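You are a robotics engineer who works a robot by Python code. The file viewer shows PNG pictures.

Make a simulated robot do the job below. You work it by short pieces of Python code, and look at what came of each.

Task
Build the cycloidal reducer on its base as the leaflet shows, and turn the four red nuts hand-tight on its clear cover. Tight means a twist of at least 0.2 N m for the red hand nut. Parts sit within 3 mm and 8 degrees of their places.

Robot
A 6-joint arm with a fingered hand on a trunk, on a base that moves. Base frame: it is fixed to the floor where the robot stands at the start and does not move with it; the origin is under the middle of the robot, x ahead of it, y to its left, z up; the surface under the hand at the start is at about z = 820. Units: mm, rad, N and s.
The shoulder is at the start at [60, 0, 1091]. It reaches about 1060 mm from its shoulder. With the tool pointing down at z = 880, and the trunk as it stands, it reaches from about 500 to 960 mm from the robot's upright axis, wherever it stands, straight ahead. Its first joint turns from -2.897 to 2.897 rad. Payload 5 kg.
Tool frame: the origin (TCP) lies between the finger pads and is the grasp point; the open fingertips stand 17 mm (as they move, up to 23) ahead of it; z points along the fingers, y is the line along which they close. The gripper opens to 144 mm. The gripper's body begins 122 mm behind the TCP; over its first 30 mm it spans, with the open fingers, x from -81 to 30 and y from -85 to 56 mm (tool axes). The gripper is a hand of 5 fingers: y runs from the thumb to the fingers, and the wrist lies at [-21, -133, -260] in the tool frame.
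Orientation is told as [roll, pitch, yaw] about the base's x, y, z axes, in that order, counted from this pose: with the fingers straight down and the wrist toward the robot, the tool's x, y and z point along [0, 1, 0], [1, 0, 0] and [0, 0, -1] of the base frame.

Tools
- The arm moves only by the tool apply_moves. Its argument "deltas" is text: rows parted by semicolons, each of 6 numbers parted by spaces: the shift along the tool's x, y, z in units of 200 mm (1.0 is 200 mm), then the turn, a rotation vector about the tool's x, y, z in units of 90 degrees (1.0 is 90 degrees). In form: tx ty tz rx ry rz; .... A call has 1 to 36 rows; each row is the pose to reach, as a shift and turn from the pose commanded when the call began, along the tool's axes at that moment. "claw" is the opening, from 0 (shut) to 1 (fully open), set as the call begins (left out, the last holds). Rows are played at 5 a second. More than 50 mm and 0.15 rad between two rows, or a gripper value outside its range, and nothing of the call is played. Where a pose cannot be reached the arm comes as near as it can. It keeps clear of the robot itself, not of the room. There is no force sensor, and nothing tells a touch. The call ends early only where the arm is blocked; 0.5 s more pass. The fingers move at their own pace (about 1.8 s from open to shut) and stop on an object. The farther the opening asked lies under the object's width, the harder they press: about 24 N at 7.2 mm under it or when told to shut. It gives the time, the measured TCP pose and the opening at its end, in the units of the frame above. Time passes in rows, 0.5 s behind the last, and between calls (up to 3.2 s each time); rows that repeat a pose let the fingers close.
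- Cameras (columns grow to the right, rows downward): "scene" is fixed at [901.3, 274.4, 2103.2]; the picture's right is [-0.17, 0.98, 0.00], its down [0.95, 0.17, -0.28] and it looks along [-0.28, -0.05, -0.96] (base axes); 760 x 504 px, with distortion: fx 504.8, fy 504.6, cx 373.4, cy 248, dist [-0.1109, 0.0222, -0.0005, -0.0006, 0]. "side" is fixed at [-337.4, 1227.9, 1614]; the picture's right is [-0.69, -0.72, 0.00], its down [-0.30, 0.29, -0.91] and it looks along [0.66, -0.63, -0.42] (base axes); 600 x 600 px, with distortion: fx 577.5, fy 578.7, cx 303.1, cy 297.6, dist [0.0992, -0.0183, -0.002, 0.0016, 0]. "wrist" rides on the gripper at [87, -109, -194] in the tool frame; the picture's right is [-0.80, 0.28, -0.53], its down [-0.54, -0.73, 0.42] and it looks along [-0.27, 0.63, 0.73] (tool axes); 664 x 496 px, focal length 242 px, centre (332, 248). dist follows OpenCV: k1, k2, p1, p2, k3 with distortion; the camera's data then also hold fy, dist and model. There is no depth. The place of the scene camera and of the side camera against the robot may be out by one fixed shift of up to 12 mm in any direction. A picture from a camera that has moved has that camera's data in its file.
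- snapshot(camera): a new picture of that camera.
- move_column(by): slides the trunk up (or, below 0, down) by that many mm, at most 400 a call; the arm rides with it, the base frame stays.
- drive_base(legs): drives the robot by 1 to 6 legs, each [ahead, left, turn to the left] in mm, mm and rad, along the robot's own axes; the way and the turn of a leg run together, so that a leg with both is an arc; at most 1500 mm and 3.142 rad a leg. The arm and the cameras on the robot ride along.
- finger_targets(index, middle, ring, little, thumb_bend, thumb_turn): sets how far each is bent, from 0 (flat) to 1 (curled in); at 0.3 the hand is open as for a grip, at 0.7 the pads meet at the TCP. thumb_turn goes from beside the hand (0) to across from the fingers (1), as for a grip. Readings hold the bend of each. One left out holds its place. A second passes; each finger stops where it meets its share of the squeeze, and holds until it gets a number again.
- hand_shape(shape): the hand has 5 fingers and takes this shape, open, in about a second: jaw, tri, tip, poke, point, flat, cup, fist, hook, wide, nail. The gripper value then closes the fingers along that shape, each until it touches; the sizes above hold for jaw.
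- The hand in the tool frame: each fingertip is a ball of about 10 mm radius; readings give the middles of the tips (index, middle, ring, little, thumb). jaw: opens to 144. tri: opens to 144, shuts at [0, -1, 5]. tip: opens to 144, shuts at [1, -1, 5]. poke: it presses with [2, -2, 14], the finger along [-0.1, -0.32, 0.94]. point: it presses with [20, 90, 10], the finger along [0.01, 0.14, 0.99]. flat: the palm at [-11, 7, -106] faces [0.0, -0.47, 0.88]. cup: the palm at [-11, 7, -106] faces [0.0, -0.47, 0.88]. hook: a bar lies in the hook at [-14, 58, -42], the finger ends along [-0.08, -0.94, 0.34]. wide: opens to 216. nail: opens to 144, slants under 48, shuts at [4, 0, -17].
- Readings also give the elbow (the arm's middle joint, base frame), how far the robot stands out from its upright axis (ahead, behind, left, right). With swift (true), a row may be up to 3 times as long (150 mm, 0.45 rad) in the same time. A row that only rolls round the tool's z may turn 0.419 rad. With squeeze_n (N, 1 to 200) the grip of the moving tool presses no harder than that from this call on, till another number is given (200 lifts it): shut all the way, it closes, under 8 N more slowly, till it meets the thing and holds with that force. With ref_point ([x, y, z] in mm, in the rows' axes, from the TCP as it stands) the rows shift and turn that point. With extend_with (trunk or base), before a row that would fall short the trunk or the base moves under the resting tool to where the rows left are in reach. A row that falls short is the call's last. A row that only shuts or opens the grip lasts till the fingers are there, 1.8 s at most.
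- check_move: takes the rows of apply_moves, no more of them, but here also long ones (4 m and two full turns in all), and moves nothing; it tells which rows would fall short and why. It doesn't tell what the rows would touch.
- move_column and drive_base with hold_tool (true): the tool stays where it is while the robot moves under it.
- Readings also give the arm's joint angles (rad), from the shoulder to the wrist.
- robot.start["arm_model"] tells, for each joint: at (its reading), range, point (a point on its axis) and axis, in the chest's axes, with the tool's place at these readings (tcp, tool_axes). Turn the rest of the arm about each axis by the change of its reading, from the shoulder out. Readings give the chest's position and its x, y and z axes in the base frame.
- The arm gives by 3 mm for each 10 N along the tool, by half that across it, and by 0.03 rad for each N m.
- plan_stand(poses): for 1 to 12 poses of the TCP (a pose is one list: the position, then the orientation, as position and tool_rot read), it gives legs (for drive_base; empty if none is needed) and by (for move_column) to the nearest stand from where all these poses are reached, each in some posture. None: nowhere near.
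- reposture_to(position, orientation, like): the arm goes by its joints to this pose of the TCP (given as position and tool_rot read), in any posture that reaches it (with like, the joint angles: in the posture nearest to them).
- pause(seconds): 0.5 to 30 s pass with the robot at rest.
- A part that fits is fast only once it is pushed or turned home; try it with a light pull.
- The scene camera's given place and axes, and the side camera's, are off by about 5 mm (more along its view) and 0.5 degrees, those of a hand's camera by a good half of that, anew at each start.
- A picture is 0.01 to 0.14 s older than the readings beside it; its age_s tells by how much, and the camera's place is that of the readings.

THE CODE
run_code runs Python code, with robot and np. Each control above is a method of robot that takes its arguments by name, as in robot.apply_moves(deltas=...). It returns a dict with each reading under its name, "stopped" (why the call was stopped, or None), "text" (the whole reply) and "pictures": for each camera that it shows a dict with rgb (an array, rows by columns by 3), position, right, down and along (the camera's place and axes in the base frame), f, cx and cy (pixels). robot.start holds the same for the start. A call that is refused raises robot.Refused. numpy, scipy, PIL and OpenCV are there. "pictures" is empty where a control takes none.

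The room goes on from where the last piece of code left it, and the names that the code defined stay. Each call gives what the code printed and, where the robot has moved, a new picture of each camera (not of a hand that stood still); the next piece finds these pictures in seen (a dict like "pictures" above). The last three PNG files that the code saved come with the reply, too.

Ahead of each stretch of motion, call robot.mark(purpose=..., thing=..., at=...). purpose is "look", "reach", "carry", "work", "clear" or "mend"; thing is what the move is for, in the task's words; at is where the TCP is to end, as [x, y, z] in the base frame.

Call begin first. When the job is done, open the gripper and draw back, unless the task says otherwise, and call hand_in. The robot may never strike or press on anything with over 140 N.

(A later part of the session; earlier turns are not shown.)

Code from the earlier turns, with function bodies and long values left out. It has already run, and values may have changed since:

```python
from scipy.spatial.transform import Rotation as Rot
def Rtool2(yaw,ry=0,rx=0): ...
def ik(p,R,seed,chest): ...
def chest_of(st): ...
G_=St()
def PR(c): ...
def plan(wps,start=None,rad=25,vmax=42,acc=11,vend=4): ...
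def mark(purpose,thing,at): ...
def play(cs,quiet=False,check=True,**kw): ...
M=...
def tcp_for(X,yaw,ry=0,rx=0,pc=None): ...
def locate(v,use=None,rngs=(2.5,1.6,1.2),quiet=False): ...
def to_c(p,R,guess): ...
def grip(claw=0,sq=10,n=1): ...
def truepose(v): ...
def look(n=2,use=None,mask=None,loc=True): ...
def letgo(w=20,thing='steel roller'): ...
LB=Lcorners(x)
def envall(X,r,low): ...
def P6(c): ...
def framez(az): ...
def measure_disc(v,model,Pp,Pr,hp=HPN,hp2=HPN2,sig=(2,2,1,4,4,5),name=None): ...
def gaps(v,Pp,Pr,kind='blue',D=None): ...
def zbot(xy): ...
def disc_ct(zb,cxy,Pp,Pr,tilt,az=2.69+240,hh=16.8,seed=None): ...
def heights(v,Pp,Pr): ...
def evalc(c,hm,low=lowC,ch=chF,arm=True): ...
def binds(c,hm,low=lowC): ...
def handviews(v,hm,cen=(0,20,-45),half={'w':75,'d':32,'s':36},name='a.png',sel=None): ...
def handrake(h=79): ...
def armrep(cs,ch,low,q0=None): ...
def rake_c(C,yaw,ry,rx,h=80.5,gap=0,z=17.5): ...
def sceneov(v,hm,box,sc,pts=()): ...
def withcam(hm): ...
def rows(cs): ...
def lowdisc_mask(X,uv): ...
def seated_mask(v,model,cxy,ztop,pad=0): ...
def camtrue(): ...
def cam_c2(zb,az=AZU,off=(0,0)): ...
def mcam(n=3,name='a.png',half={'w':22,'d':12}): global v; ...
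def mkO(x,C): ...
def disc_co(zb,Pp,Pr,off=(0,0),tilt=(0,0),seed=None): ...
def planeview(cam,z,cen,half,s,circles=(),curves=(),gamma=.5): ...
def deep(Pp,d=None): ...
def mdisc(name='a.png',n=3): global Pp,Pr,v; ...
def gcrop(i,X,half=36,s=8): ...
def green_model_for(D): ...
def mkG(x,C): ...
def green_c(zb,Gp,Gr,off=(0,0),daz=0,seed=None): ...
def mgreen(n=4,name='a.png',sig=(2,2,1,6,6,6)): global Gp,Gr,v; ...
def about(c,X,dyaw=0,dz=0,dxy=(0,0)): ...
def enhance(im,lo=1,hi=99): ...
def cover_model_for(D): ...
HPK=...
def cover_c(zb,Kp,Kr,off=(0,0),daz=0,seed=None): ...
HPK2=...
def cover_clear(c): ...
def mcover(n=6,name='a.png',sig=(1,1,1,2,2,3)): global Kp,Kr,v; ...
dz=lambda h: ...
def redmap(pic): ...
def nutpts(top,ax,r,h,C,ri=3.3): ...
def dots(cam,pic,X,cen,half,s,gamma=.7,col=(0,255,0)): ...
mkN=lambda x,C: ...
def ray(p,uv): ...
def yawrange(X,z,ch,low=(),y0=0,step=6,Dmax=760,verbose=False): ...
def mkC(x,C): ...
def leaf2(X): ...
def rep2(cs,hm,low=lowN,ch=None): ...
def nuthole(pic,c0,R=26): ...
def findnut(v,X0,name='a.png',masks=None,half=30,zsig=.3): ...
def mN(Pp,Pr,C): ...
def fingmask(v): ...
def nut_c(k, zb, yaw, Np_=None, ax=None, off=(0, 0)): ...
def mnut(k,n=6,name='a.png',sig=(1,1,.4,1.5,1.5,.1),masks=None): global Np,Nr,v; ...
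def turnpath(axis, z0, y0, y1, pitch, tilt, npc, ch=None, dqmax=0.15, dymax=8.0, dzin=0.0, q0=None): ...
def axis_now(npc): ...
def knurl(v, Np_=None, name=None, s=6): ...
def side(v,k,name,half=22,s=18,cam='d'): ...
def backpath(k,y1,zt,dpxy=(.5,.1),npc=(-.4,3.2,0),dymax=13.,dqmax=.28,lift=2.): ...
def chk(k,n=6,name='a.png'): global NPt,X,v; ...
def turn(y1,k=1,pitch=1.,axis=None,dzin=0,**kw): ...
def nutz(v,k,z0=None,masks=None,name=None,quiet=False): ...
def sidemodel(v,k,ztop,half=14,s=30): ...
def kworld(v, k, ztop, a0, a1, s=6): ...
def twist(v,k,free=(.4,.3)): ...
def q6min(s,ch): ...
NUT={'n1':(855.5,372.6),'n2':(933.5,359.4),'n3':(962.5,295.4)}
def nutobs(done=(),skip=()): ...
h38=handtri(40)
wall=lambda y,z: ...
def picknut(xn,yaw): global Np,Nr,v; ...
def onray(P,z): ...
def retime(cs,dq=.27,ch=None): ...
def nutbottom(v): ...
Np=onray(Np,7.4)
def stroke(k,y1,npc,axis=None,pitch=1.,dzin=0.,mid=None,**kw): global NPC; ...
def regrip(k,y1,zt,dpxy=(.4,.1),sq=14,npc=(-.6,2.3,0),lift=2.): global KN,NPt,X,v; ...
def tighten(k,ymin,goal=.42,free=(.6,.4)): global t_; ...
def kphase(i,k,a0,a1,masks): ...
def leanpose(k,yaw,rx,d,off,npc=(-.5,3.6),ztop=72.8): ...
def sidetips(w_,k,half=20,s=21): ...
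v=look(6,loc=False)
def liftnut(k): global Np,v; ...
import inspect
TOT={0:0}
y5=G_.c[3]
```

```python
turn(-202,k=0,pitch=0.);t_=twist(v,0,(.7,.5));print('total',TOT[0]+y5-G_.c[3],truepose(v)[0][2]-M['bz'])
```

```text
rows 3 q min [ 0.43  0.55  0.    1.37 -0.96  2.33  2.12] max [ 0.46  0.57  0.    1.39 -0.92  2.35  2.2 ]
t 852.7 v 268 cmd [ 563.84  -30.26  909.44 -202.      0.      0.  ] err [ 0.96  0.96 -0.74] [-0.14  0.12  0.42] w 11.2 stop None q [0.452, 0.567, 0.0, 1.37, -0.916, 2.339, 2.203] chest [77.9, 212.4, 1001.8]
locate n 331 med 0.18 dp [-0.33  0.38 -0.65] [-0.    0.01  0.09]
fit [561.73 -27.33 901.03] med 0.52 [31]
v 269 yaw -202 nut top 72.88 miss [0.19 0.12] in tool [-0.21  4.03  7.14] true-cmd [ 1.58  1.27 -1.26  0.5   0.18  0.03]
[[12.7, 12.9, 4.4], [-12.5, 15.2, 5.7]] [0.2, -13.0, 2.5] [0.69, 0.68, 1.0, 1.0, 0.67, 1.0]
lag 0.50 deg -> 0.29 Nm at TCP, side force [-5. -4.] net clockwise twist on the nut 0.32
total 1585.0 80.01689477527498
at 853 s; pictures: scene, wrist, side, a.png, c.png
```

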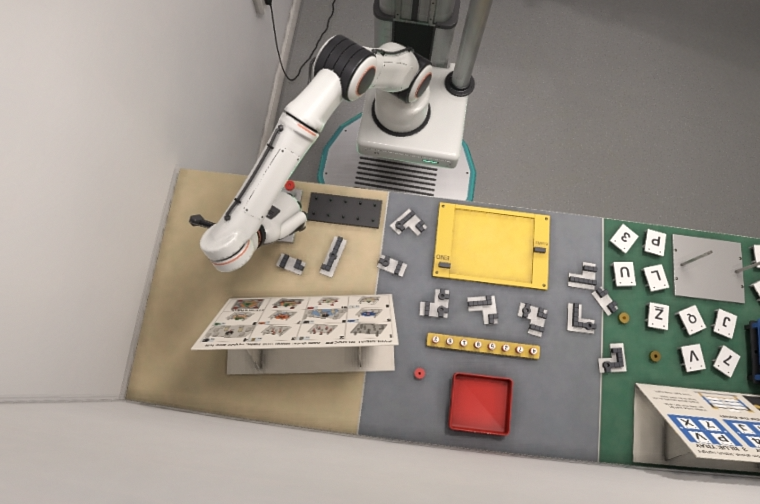

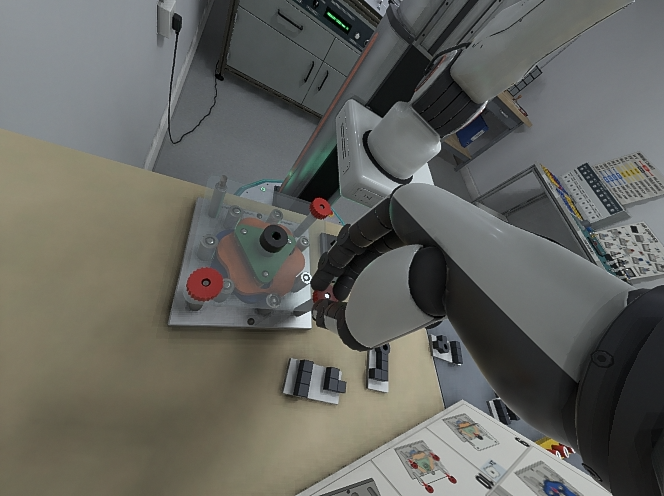

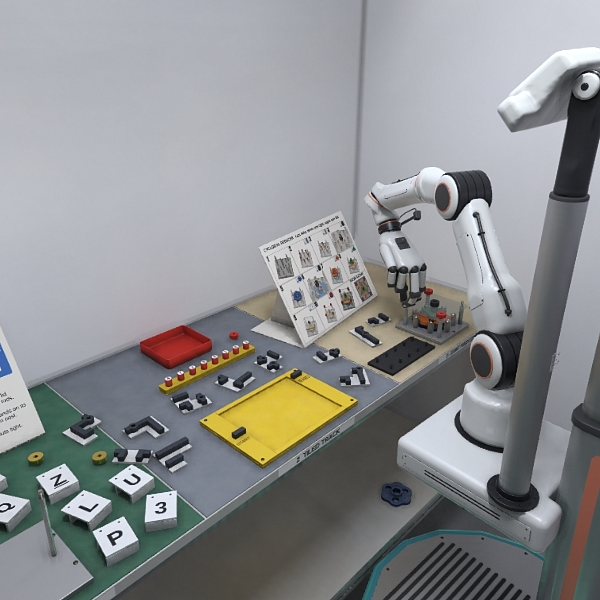

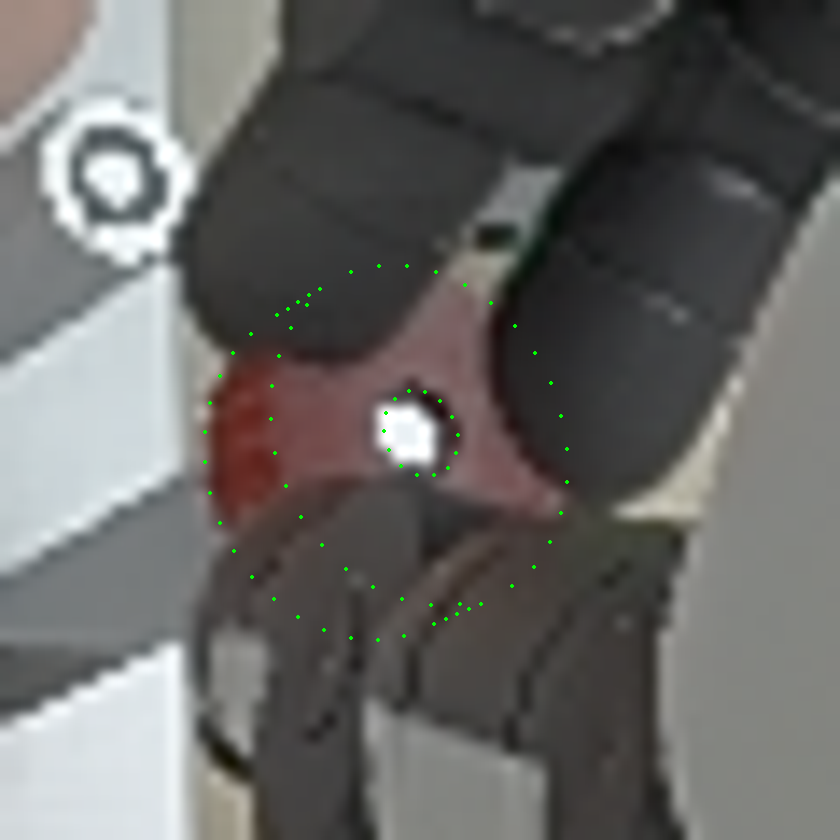

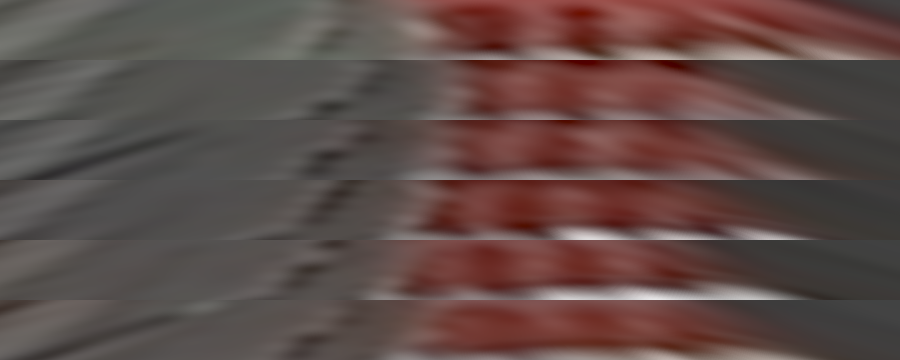

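```python
turn(-212,k=0,pitch=0.);t_=twist(v,0,(.7,.5));print('total',TOT[0]+y5-G_.c[3],truepose(v)[0][2]-M['bz'])
```

```text
rows 4 q min [ 0.46  0.57  0.    1.35 -0.92  2.35  2.2 ] max [ 0.49  0.58  0.    1.37 -0.84  2.36  2.32]
t 854.0 v 269 cmd [ 563.51  -30.83  909.44 -212.      0.      0.  ] err [ 0.39  0.03 -0.44] [-0.01 -0.13  0.51] w 11.3 stop None q [0.49, 0.579, 0.0, 1.353, -0.84, 2.353, 2.321] chest [77.7, 212.4, 1001.8]
locate n 326 med 0.2 dp [ 0.4   0.66 -0.09] [-0.01  0.03  0.04]
fit [561.44 -27.37 900.96] med 0.51 [30]
v 270 yaw -212 nut top 72.95 miss [-0.06 -0.02] in tool [-0.11  4.52  7.28] true-cmd [ 1.77  0.91 -1.05  0.64 -0.02  0.05]
[[12.7, 11.6, 4.6], [-11.2, 16.3, 4.8]] [0.2, -13.0, 2.5] [0.69, 0.67, 1.0, 1.0, 0.67, 1.0]
lag 0.64 deg -> 0.37 Nm at TCP, side force [-6. -2.] net clockwise twist on the nut 0.40
total 1595.0 80.22756411258933
at 854 s; pictures: scene, wrist, side, a.png, c.png
```

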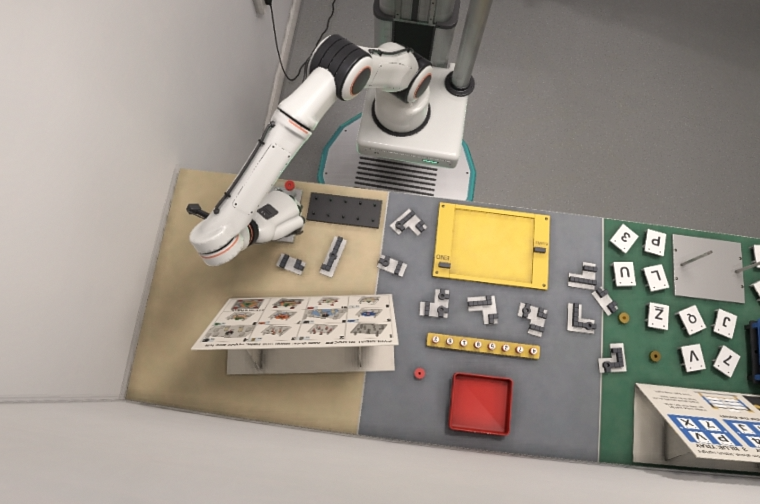

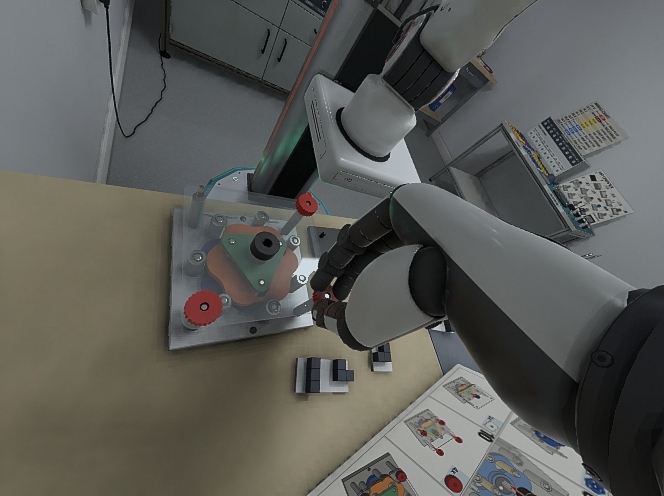

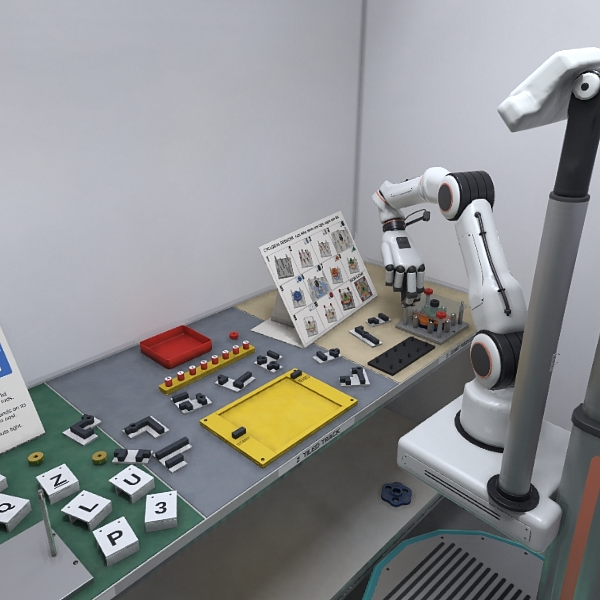

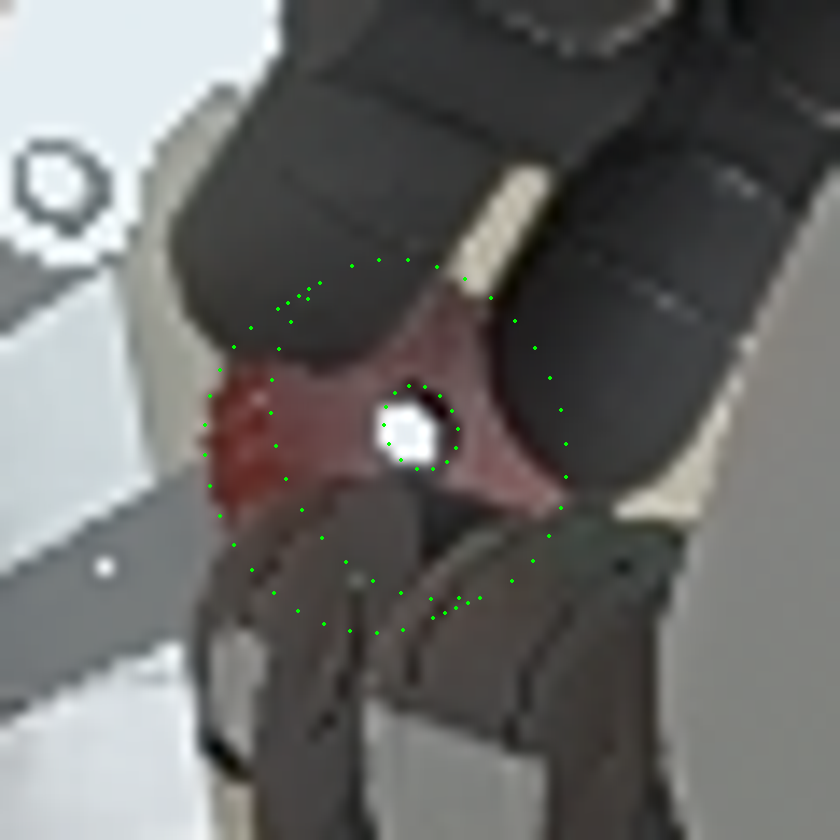

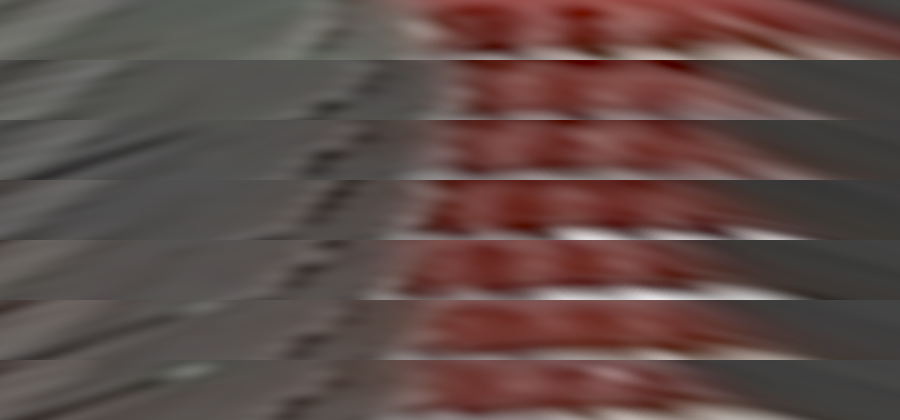

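```python
v_t=v
letgo(38,'red nut')
v=look(6,loc=False);v['mask']=[HPK];locate(v);X,NPt=nutz(v,0,masks=[HPK],name='b.png')
p0,R0=truepose(v_t);p1,R1=truepose(v)
print('spring back',to_c(p1,R1,G_.c)-to_c(p0,R0,G_.c))
```

```text
t 855.5 v 270 cmd [ 563.51  -30.83  909.44 -212.      0.      0.  ] err [ 0.89  1.53 -0.94] [ 0.22 -0.07 -0.01] w 38.9 stop None q [0.492, 0.579, 0.0, 1.351, -0.834, 2.353, 2.328] chest [77.8, 212.6, 1001.8]
locate n 341 med 0.22 dp [0.48 0.2  0.07] [-0.02  0.04  0.04]
fit [561.32 -27.39 901.1 ] med 0.35 [61]
v 271 yaw -212 nut top 73.13 miss [-0.17 -0.07] in tool [0.68 4.22 7.05] true-cmd [ 1.8   1.64 -1.1   0.05 -0.09  0.01]
spring back [ 0.03  0.73 -0.05 -0.59 -0.07 -0.05]
at 856 s; pictures: scene, wrist, side, b.png
```

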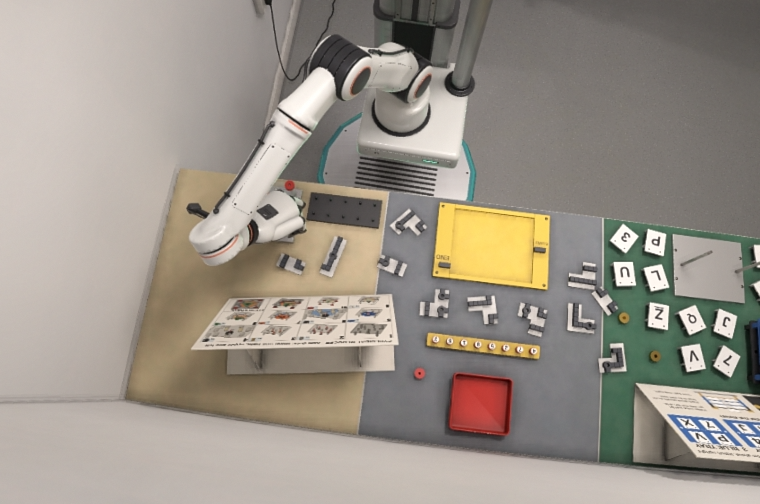

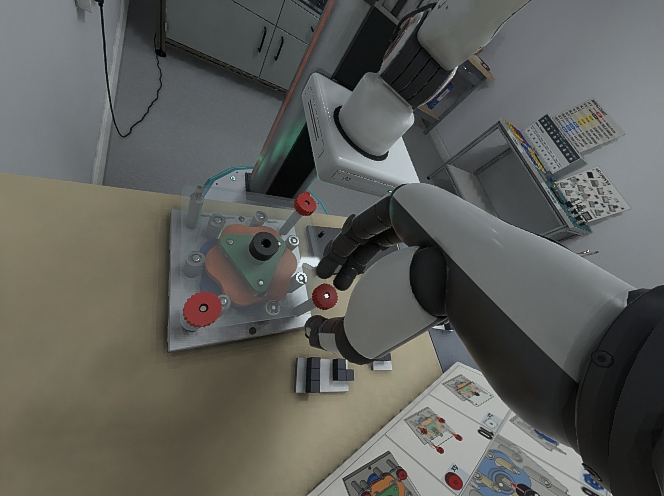

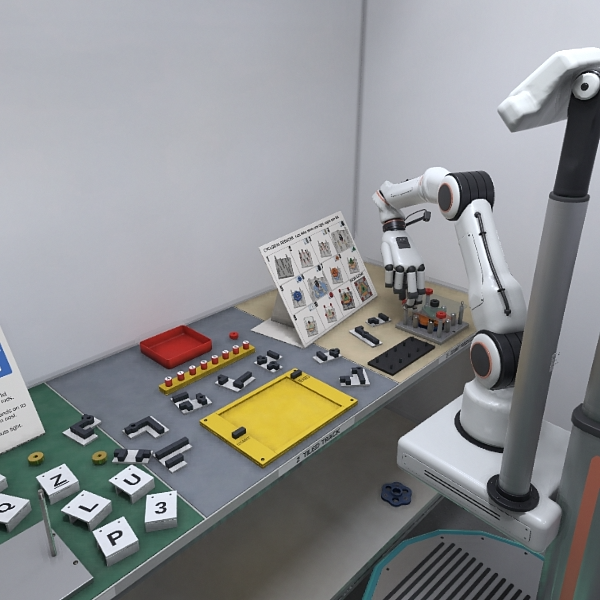

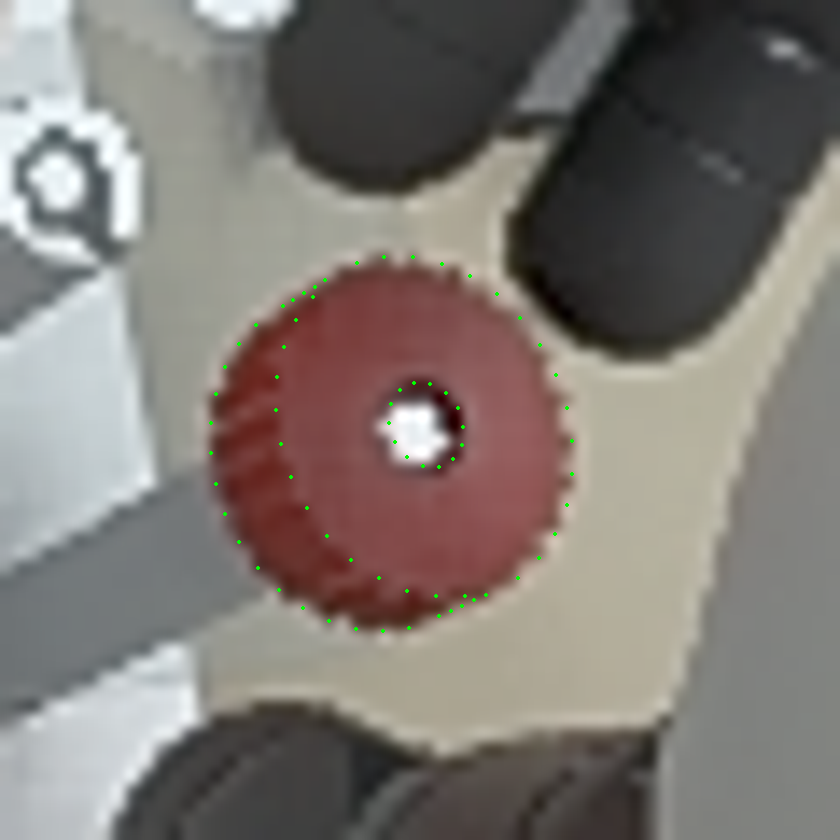

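```python
done=(0,1,3);print(NUT)
low=nutobs(done,('n1',));ch=chest_of(G_.st)
for yaw in range(-80,-25,5):
    c=tcp_for([*NUT['n1'],830.2],yaw,0,1.5,pc=np.array([-.4,1.8,7.8]))
    p,R=PR(c);X=p+h38[:,:3]@R.T
    print(yaw,evalc(c,h38,low,ch),(leaf2(X)-h38[:,3]).min().round(), evalc(c+dz(45),h38,low,ch)[1])
```

```text
{'n1': (np.float64(855.9887829461389), np.float64(374.01665453813695))}
-80 (array([-40.77,  80.34, 550.58,  30.38,  12.57,   3.73]), np.float64(699.13693536447), np.float64(-15.751763013726944)) 478.0 706.9675035634097
-75 (array([-37.03,  81.48, 548.12,  33.81,  10.89,   3.73]), np.float64(710.0651010696963), np.float64(-22.639250637608363)) 478.0 717.776458558634
-70 (array([-30.1 ,  83.19, 546.62,  38.81,   9.62,   3.73]), np.float64(721.1684572171401), np.float64(-27.600866832179683)) 478.0 728.7623346392201
-65 (array([-21.1 ,  85.44, 546.11,  45.13,   8.79,   3.73]), np.float64(732.3564694155166), np.float64(-29.199039483987722)) 477.0 739.835518881472
-60 (array([-11.1 ,  88.21, 546.58,  43.11,   8.39,   3.73]), np.float64(743.5420953326532), np.float64(-26.70294313654406)) 475.0 750.9097444004364
-55 (array([ -8.18,  91.23, 548.03,  31.65,   8.44,   3.73]), np.float64(754.6421993797298), np.float64(-22.379208620651095)) 474.0 761.9025172477989
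-50 (array([ -5.62,  80.22, 550.45,  21.26,   8.93,   3.73]), np.float64(765.5778462053904), np.float64(-27.121932737812873)) 473.0 772.7354238705127
-45 (array([-13.99,  69.46, 553.82,  13.02,   9.85,   3.73]), np.float64(776.2744958548365), nan) 473.0 783.3343408906168
-40 (array([-22.94,  59.04, 558.12,   8.78,  11.21,   3.73]), np.float64(786.6621212244786), nan) 470.0 793.6295670356875
-35 (array([-15.61,  49.03, 563.31,  10.21,  12.98,   3.73]), np.float64(796.6752657696443), nan) 466.0 803.5558946289859
-30 (array([ -5.72,  39.51, 569.35,  16.66,  15.14,   3.73]), np.float64(806.2530566419586), nan) 462.0 813.0526354722416
at 856 s; pictures: none, as the robot has not moved
```

```python
print(LB)
c=tcp_for([*NUT['n1'],830.2],-55,0,1.5,pc=np.array([-.4,1.8,7.8]));print(c)
p,R=PR(c);X=p+h38[:,:3]@R.T;e=envall(X,h38[:,3],low)
for i in np.argsort(e[0])[:6]: print(h38[i],X[i].round(),e[0,i].round())
print(h38.shape,ch,NUT)
```

```text
{'BR': array([ 755.02, -137.93,  822.84]), 'BL': array([669.24, 272.64, 822.84]), 'TR': array([ 902.38, -107.14, 1082.49]), 'TL': array([ 816.6 ,  303.43, 1082.49])}
[855.69 372.41 838.05 -55.     0.     1.5 ]
[  61.25 -102.5  -196.      8.  ] [ 801.  272. 1037.] -8.0
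[ -21. -133. -260.   55.] [ 885.  248. 1102.] -1.0
[  90. -116. -203.   20.] [ 773.  256. 1044.] 2.0
[  80. -110. -198.    8.] [ 782.  263. 1039.] 2.0
[ -21.  -116.5 -238.    46.5] [ 884.  264. 1079.] 7.0
[  42.5  -95.  -194.     8. ] [ 819.  280. 1035.] 10.0
(97, 4) (array([  77.8,  212.6, 1001.8]), array([[ 1., -0.,  0.],
       [ 0.,  1., -0.],
       [-0.,  0.,  1.]])) {'n1': (np.float64(855.9887829461389), np.float64(374.01665453813695))}
at 856 s; pictures: none, as the robot has not moved
```

```python
import types
names=['R0','R1','p0','p1','TOT','y5','v_t','fn','done','low','ch','yaw','d','c0','e','i','X','c','p','R']
def allnames(co):
    s=set(co.co_names)
    for k_ in co.co_consts:
        if isinstance(k_,types.CodeType): s|=allnames(k_)
    return s
for nm,f_ in list(globals().items()):
    if isinstance(f_,types.FunctionType) and f_.__globals__ is globals():
        u=[n_ for n_ in names if n_ in allnames(f_.__code__)]
        if u: print(nm,u)
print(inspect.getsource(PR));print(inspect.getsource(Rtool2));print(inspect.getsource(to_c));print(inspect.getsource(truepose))
```

```text
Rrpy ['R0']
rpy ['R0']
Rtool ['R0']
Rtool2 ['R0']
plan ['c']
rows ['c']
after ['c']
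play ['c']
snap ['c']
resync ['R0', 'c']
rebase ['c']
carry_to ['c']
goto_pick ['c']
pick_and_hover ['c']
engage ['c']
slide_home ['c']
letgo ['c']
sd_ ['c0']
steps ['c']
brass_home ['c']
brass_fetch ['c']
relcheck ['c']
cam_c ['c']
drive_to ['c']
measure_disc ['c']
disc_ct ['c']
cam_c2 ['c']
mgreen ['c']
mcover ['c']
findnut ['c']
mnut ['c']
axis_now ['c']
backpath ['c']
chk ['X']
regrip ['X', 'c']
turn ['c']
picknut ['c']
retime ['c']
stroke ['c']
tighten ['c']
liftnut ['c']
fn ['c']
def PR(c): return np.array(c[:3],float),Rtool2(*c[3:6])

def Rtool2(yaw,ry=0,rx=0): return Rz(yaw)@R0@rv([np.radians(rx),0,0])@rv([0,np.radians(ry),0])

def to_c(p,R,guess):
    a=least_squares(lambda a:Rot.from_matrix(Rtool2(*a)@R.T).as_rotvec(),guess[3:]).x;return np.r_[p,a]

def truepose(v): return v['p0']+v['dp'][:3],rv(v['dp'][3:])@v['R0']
at 856 s; pictures: none, as the robot has not moved
```

```python
R0=np.array([[0,1,0],[1,0,0],[0,0,-1.]]).T
print(G_.c,G_.st['position'],G_.st['tool_rot'])
print('rot diff deg',np.degrees(Rot.from_matrix(PR(G_.c)[1]@truepose(v)[1].T).as_rotvec()), to_c(*truepose(v),G_.c)-G_.c)
q_,e_=ik(*PR(G_.c),np.array(G_.st['joint angles'],float),ch);print(q_,G_.st['joint angles'])
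for yaw in range(-80,-25,5):
    c=tcp_for([*NUT['n1'],830.2],yaw,0,1.5,pc=np.array([-.4,1.8,7.8]))
    print(yaw,evalc(c,h38,low,ch), evalc(c+dz(45),h38,low,ch)[1])
```

```text
[ 563.51  -30.83  909.44 -212.      0.      0.  ] [564.4, -29.3, 908.5] [-0.004, -0.001, 2.583]
rot diff deg [-0.07  0.06 -0.05] [ 1.8   1.64 -1.1   0.05 -0.09  0.01]
[ 0.49  0.58  0.    1.35 -0.84  2.36  2.32] [0.492, 0.579, 0.0, 1.351, -0.834, 2.353, 2.328]
-80 (array([ 43.5 ,  72.78, 662.77,  79.4 ,  13.52,   3.76]), np.float64(739.5062917376886), np.float64(130.07257403245274)) 746.906115254821
-75 (array([ 44.48,  83.77, 662.52,  79.69,  15.28,   3.76]), np.float64(728.2868819252222), np.float64(128.2498752216063)) 735.7995459836757
-70 (array([ 46.39,  95.26, 660.04,  79.91,  17.36,   3.76]), np.float64(717.0957915542434), np.float64(126.12502112916306)) 724.7244743695547
-65 (array([ 46.08, 107.15, 655.96,  75.97,  19.74,   3.76]), np.float64(706.0215547585842), np.float64(123.70992013477078)) 713.768607651772
-60 (array([ 46.63, 119.35, 652.34,  72.07,  22.4 ,   3.76]), np.float64(695.1560325488653), np.float64(121.01424351460082)) 703.0228296965182
-55 (array([ 45.35, 118.56, 649.2 ,  68.91,  25.3 ,   3.76]), np.float64(684.5937945366002), np.float64(118.05006251138997)) 692.5805750982636
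-50 (array([ 44.28, 115.88, 646.58,  66.58,  28.41,   3.76]), np.float64(674.4313225026847), np.float64(114.8267277945269)) 682.537030686351
-45 (array([ 42.57, 113.48, 644.49,  65.14,  31.68,   3.76]), np.float64(664.7660158425165), np.float64(111.31716645491937)) 672.988146481462
-40 (array([ 39.77, 111.39, 642.95,  64.6 ,  35.09,   3.76]), np.float64(655.6949858225901), np.float64(107.49467560056127)) 664.0294450687463
-35 (array([ 37.61, 109.61, 641.97,  65.06,  38.6 ,   3.76]), np.float64(647.3136364857529), np.float64(103.38114107232434)) 655.754629008313
-30 (array([ 33.41, 108.18, 641.55,  66.5 ,  42.18,   3.76]), np.float64(639.7140452116926), np.float64(99.00397995929345)) 648.2540004709019
at 856 s; pictures: none, as the robot has not moved
```

```python
yaw=-55;c0=G_.c.copy()
hv=tcp_for([*NUT['n1'],872],yaw,0,1.,pc=np.array([0,2.,0]))
cs=retime(plan([c0+dz(45),[565,130,965,-135,0,0],[660,440,950,-70,0,0],[790,425,915,-58,0,.5],hv+dz(14),hv],rad=[30,120,120,50,10,10]))
print(len(cs));Q=rep2(cs,h38,low)
print(np.array(cs).round()[:, :4].tolist())
```

```text
32
hand [8, 23, 36, 40, 41, 46, 52, 55, 59, 65, 73, 82, 94, 110, 120, 111, 101, 99, 97, 83, 78, 82, 87, 84, 76, 66, 45, 25, 18, 23, 28, 31]
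D [649, 654, 656, 653, 647, 639, 630, 620, 610, 600, 590, 580, 570, 563, 558, 556, 557, 561, 567, 575, 583, 593, 605, 618, 631, 647, 663, 675, 683, 689, 690, 689]
arm [193, 201, 206, 203, 198, 192, 188, 185, 184, 184, 186, 189, 192, 194, 195, 198, 204, 215, 229, 245, 263, 278, 286, 284, 270, 245, 214, 184, 159, 141, 131, 128]
max dq [0.07 0.07 0.   0.08 0.06 0.07 0.06] min [-0.6   0.22  0.    1.11 -1.16  1.4   1.18] max [ 0.49  0.77  0.    1.73 -0.87  2.53  2.3 ]
[[564.0, -31.0, 919.0, -212.0], [564.0, -30.0, 937.0, -212.0], [564.0, -26.0, 951.0, -210.0], [564.0, -19.0, 955.0, -206.0], [564.0, -8.0, 956.0, -201.0], [564.0, 6.0, 957.0, -194.0], [564.0, 21.0, 958.0, -187.0], [564.0, 35.0, 959.0, -180.0], [564.0, 50.0, 960.0, -173.0], [564.0, 65.0, 961.0, -166.0], [565.0, 80.0, 962.0, -159.0], [565.0, 95.0, 963.0, -152.0], [567.0, 113.0, 963.0, -145.0], [570.0, 134.0, 963.0, -138.0], [576.0, 158.0, 963.0, -131.0], [583.0, 186.0, 962.0, -124.0], [592.0, 217.0, 961.0, -117.0], [602.0, 250.0, 959.0, -110.0], [612.0, 284.0, 958.0, -103.0], [622.0, 318.0, 956.0, -96.0], [633.0, 351.0, 954.0, -89.0], [646.0, 383.0, 952.0, -82.0], [664.0, 409.0, 948.0, -75.0], [686.0, 426.0, 943.0, -70.0], [714.0, 433.0, 936.0, -65.0], [747.0, 430.0, 927.0, -62.0], [784.0, 421.0, 915.0, -59.0], [813.0, 407.0, 904.0, -57.0], [834.0, 392.0, 896.0, -56.0], [848.0, 381.0, 889.0, -55.0], [855.0, 376.0, 880.0, -55.0], [855.0, 376.0, 872.0, -55.0]]
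at 856 s; pictures: none, as the robot has not moved
```

```python
mark('reach','red nut',hv)
play(cs,claw=37/144)
v=look(6,loc=False);xn=findnut(v,[*NUT['n1'],830.2]);print(xn)
```

```text
t 863.0 v 271 cmd [854.84 375.65 872.03 -55.     0.     1.  ] err [ 0.16  0.95 -2.03] [ 0.03  0.02 -0.12] w 35.1 stop None q [-0.386, 0.77, 0.0, 1.129, -1.065, 1.389, 1.199] chest [78.6, 214.9, 1003.6]
fit [855.89 373.87 830.2   12.76   8.85] med 0.25 [55]
nut in tool [-0.83  2.57 40.46] true-cmd [ 0.65  0.22 -1.34 -0.04  0.01 -0.02]
[855.89 373.87 830.2   12.76   8.85]
at 863 s; pictures: scene, wrist, side, a.png
```

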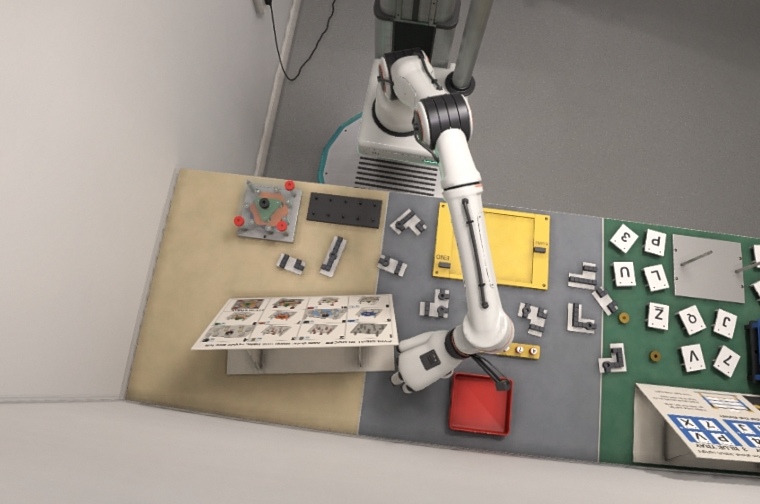

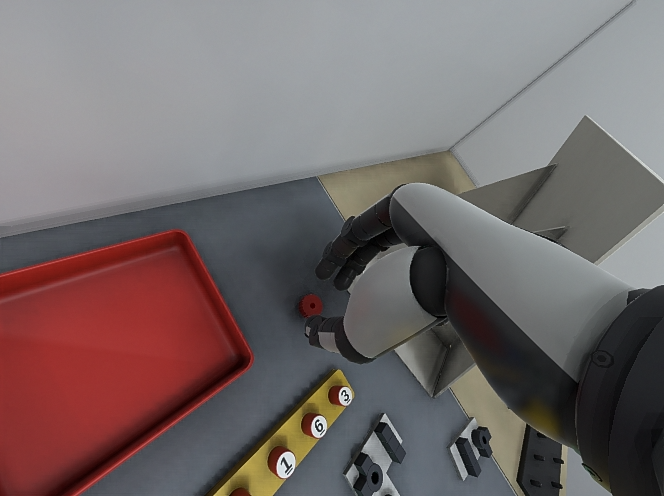

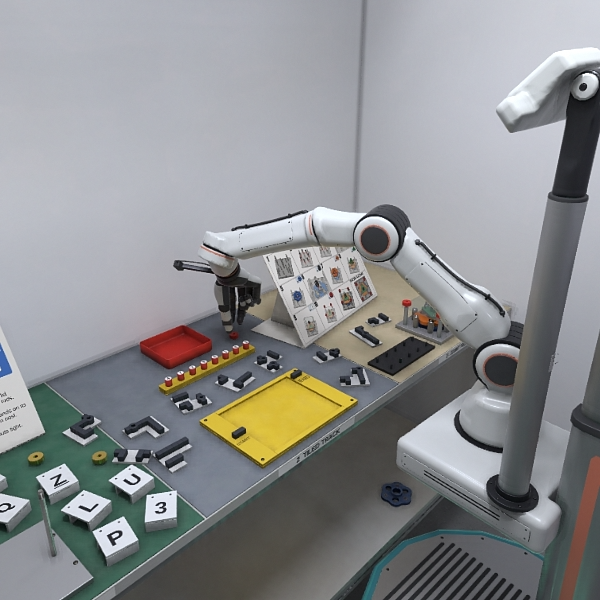

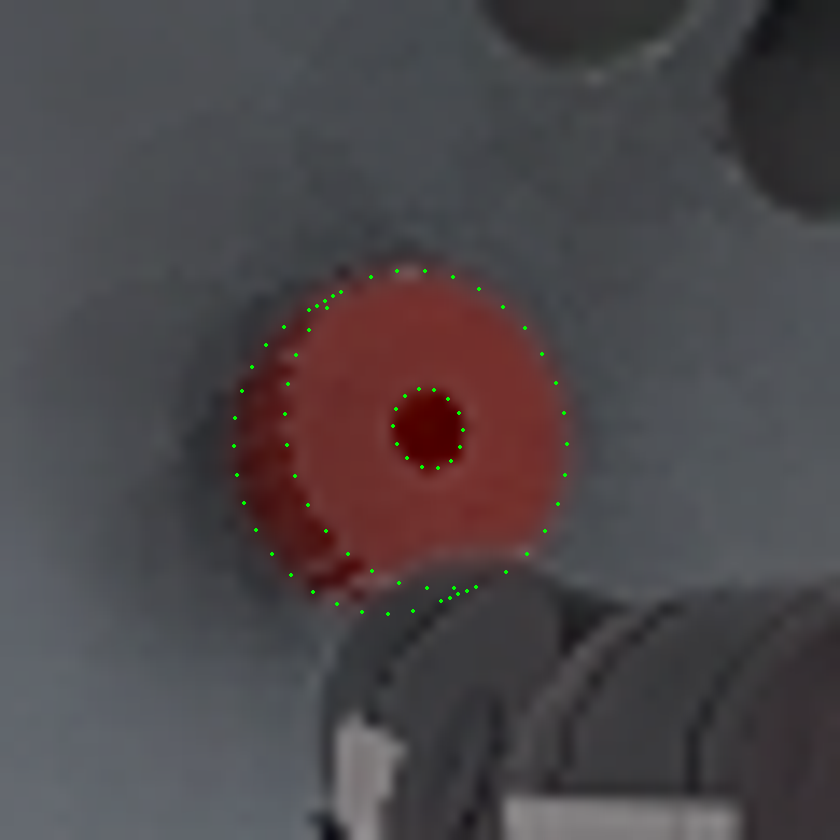

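```python
x3=picknut(xn,yaw);print(x3,Np)
```

```text
t 864.3 v 272 cmd [854.85 375.25 838.91 -55.     0.     1.5 ] err [ 1.55 -0.35  0.29] [ 0.01 -0.13 -0.12] w 34.7 stop None q [-0.382, 0.799, 0.0, 1.157, -1.051, 1.328, 1.255] chest [78.6, 214.9, 1003.7]
fit [856.3  373.73 830.2   12.96   9.22] med 0.27 [60]
nut in tool [-1.33  1.84  8.98] true-cmd [ 1.6   0.56  0.32 -0.12  0.14 -0.06]
needs a correction
None [0.58 2.58 7.03]
at 864 s; pictures: scene, wrist, side, b.png
```

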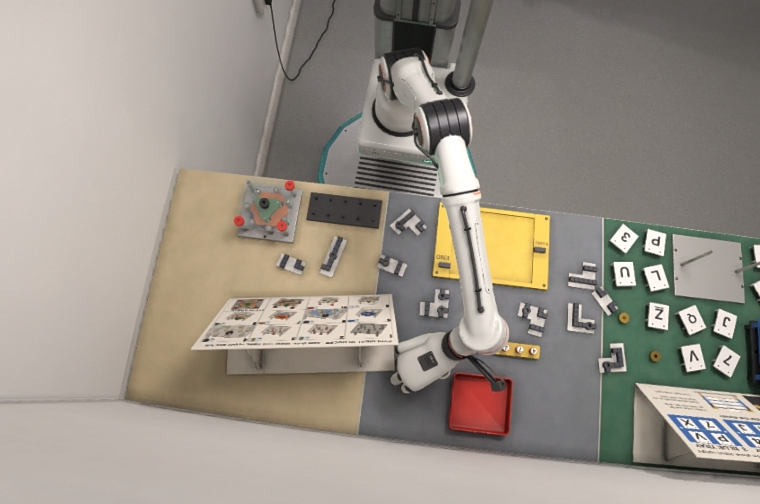

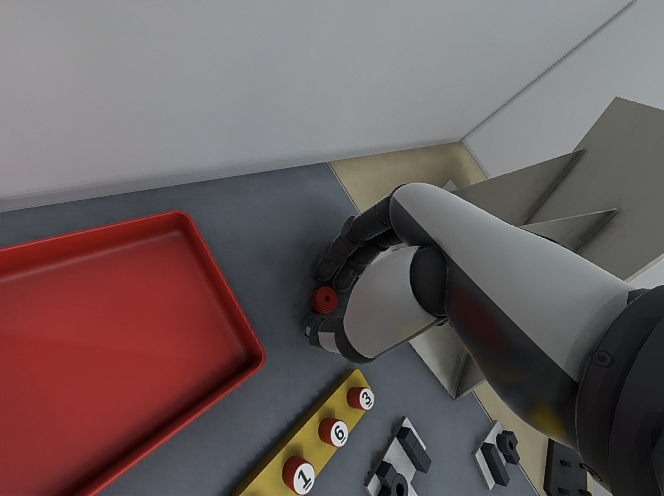

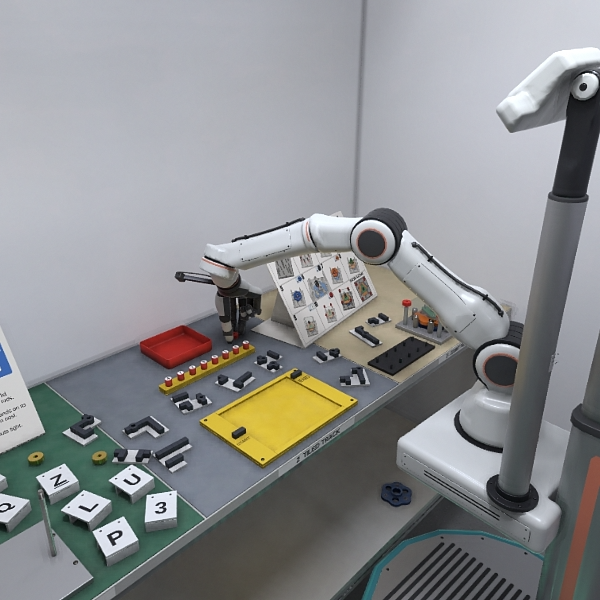

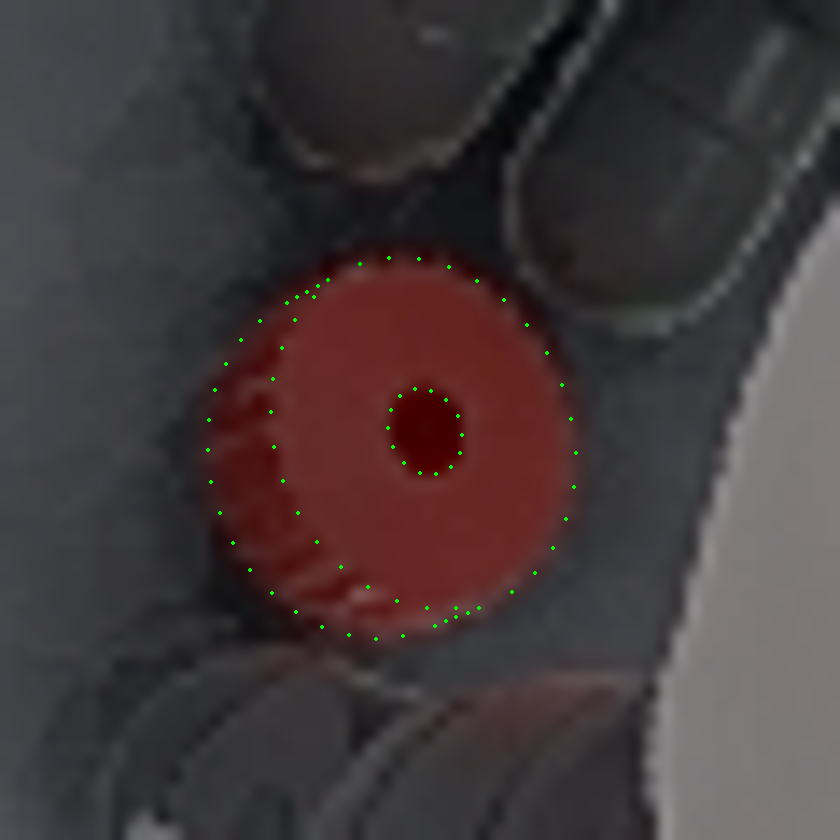

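```python
grip(0,10,2)
v=look(6,loc=False);x3=findnut(v,[856.3,373.7,830.2],masks=[HPK2]);p,R=truepose(v);Np=R.T@(x3[:3]-p);Nr=R.T@framez(0);print(G_.st['fingertips'],Np)
```

```text
t 866.0 v 273 cmd [854.85 375.25 838.91 -55.     0.     1.5 ] err [ 1.45 -0.15 -0.01] [ 0.04 -0.18 -0.01] w 15.9 stop None q [-0.382, 0.799, 0.0, 1.157, -1.051, 1.328, 1.255] chest [78.6, 215.0, 1003.6]
[11.8, 16.1, 6.0] [0.1, -20.9, 2.8]
fit [855.84 373.88 830.21  12.84   9.54] med 0.37 [35]
nut in tool [-1.68  1.63  8.69] true-cmd [ 1.54  0.74  0.04 -0.07  0.15 -0.07]
[[11.8, 16.1, 6.0], [-11.5, 17.8, 6.0], [-34.9, -8.0, -88.1], [-51.1, -8.6, -96.6], [0.1, -20.9, 2.8]] [-1.68  1.63  8.69]
at 866 s; pictures: scene, wrist, side, a.png
```

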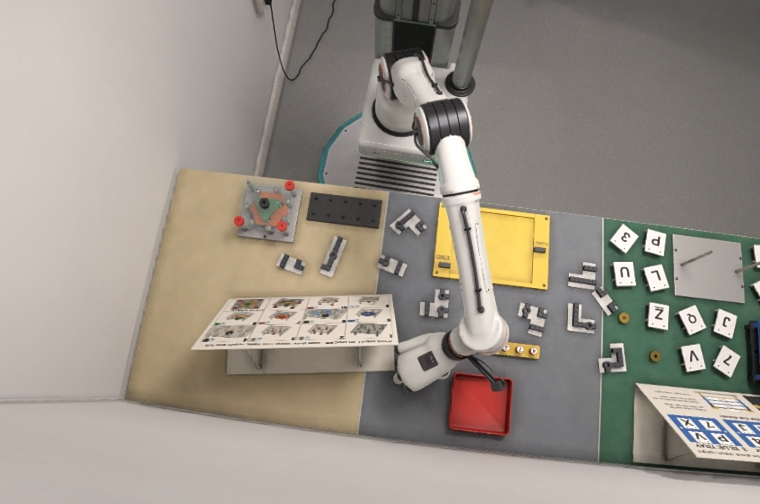

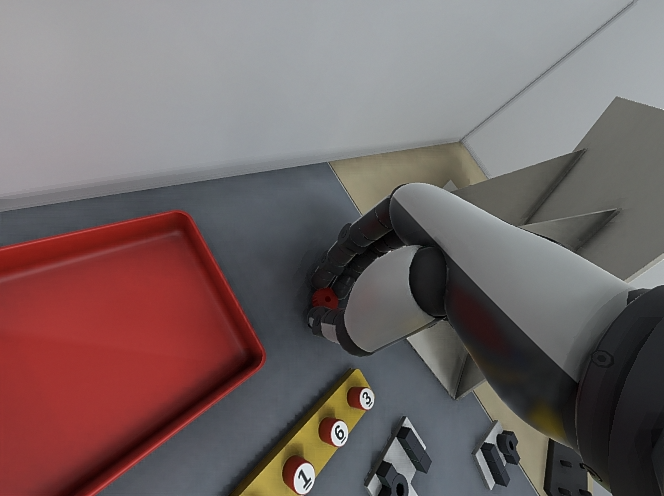

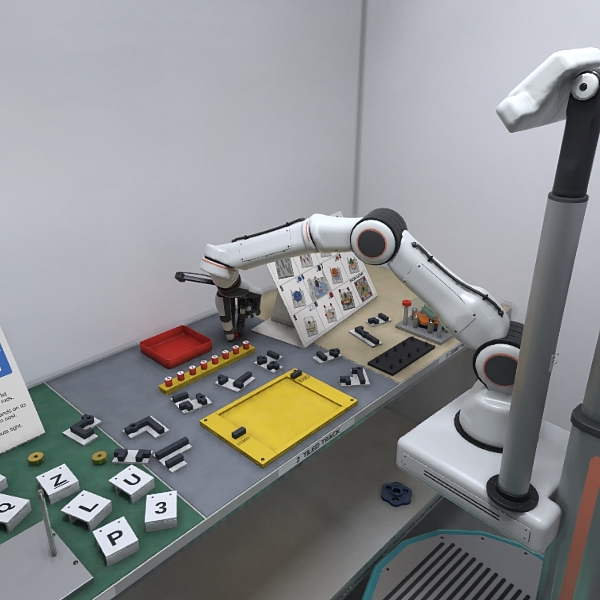

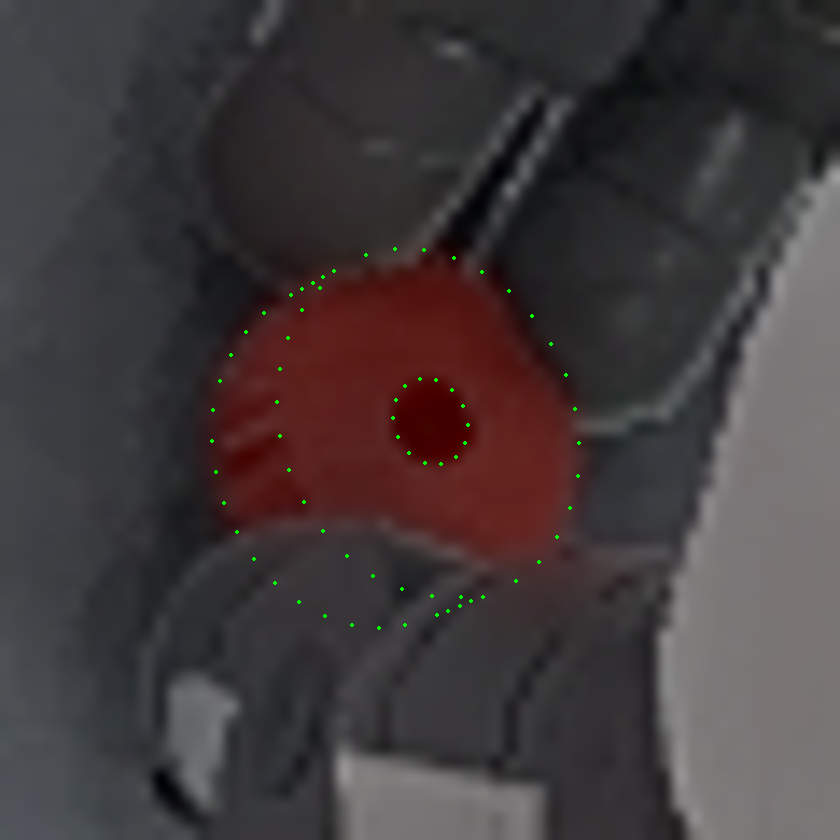

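```python
liftnut(2)
```

```text
t 867.2 v 274 cmd [852.25 379.15 864.91 -55.     0.     1.5 ] err [ 0.05  0.65 -1.01] [ 0.04 -0.18 -0.01] w 15.8 stop None q [-0.391, 0.773, 0.0, 1.138, -1.056, 1.379, 1.213] chest [78.5, 215.0, 1003.6]
fit x [ 0.06  0.06  0.   -0.93  1.43 -0.  ] sd [0.14 0.19 0.2  1.98 1.18 0.1 ] n [40] cost 0.08
[-1.24  1.08  7.7 ] [-1.18  1.14  7.7 ] [1.27 2.36] 15.8
at 867 s; pictures: scene, wrist, side, b.png
```

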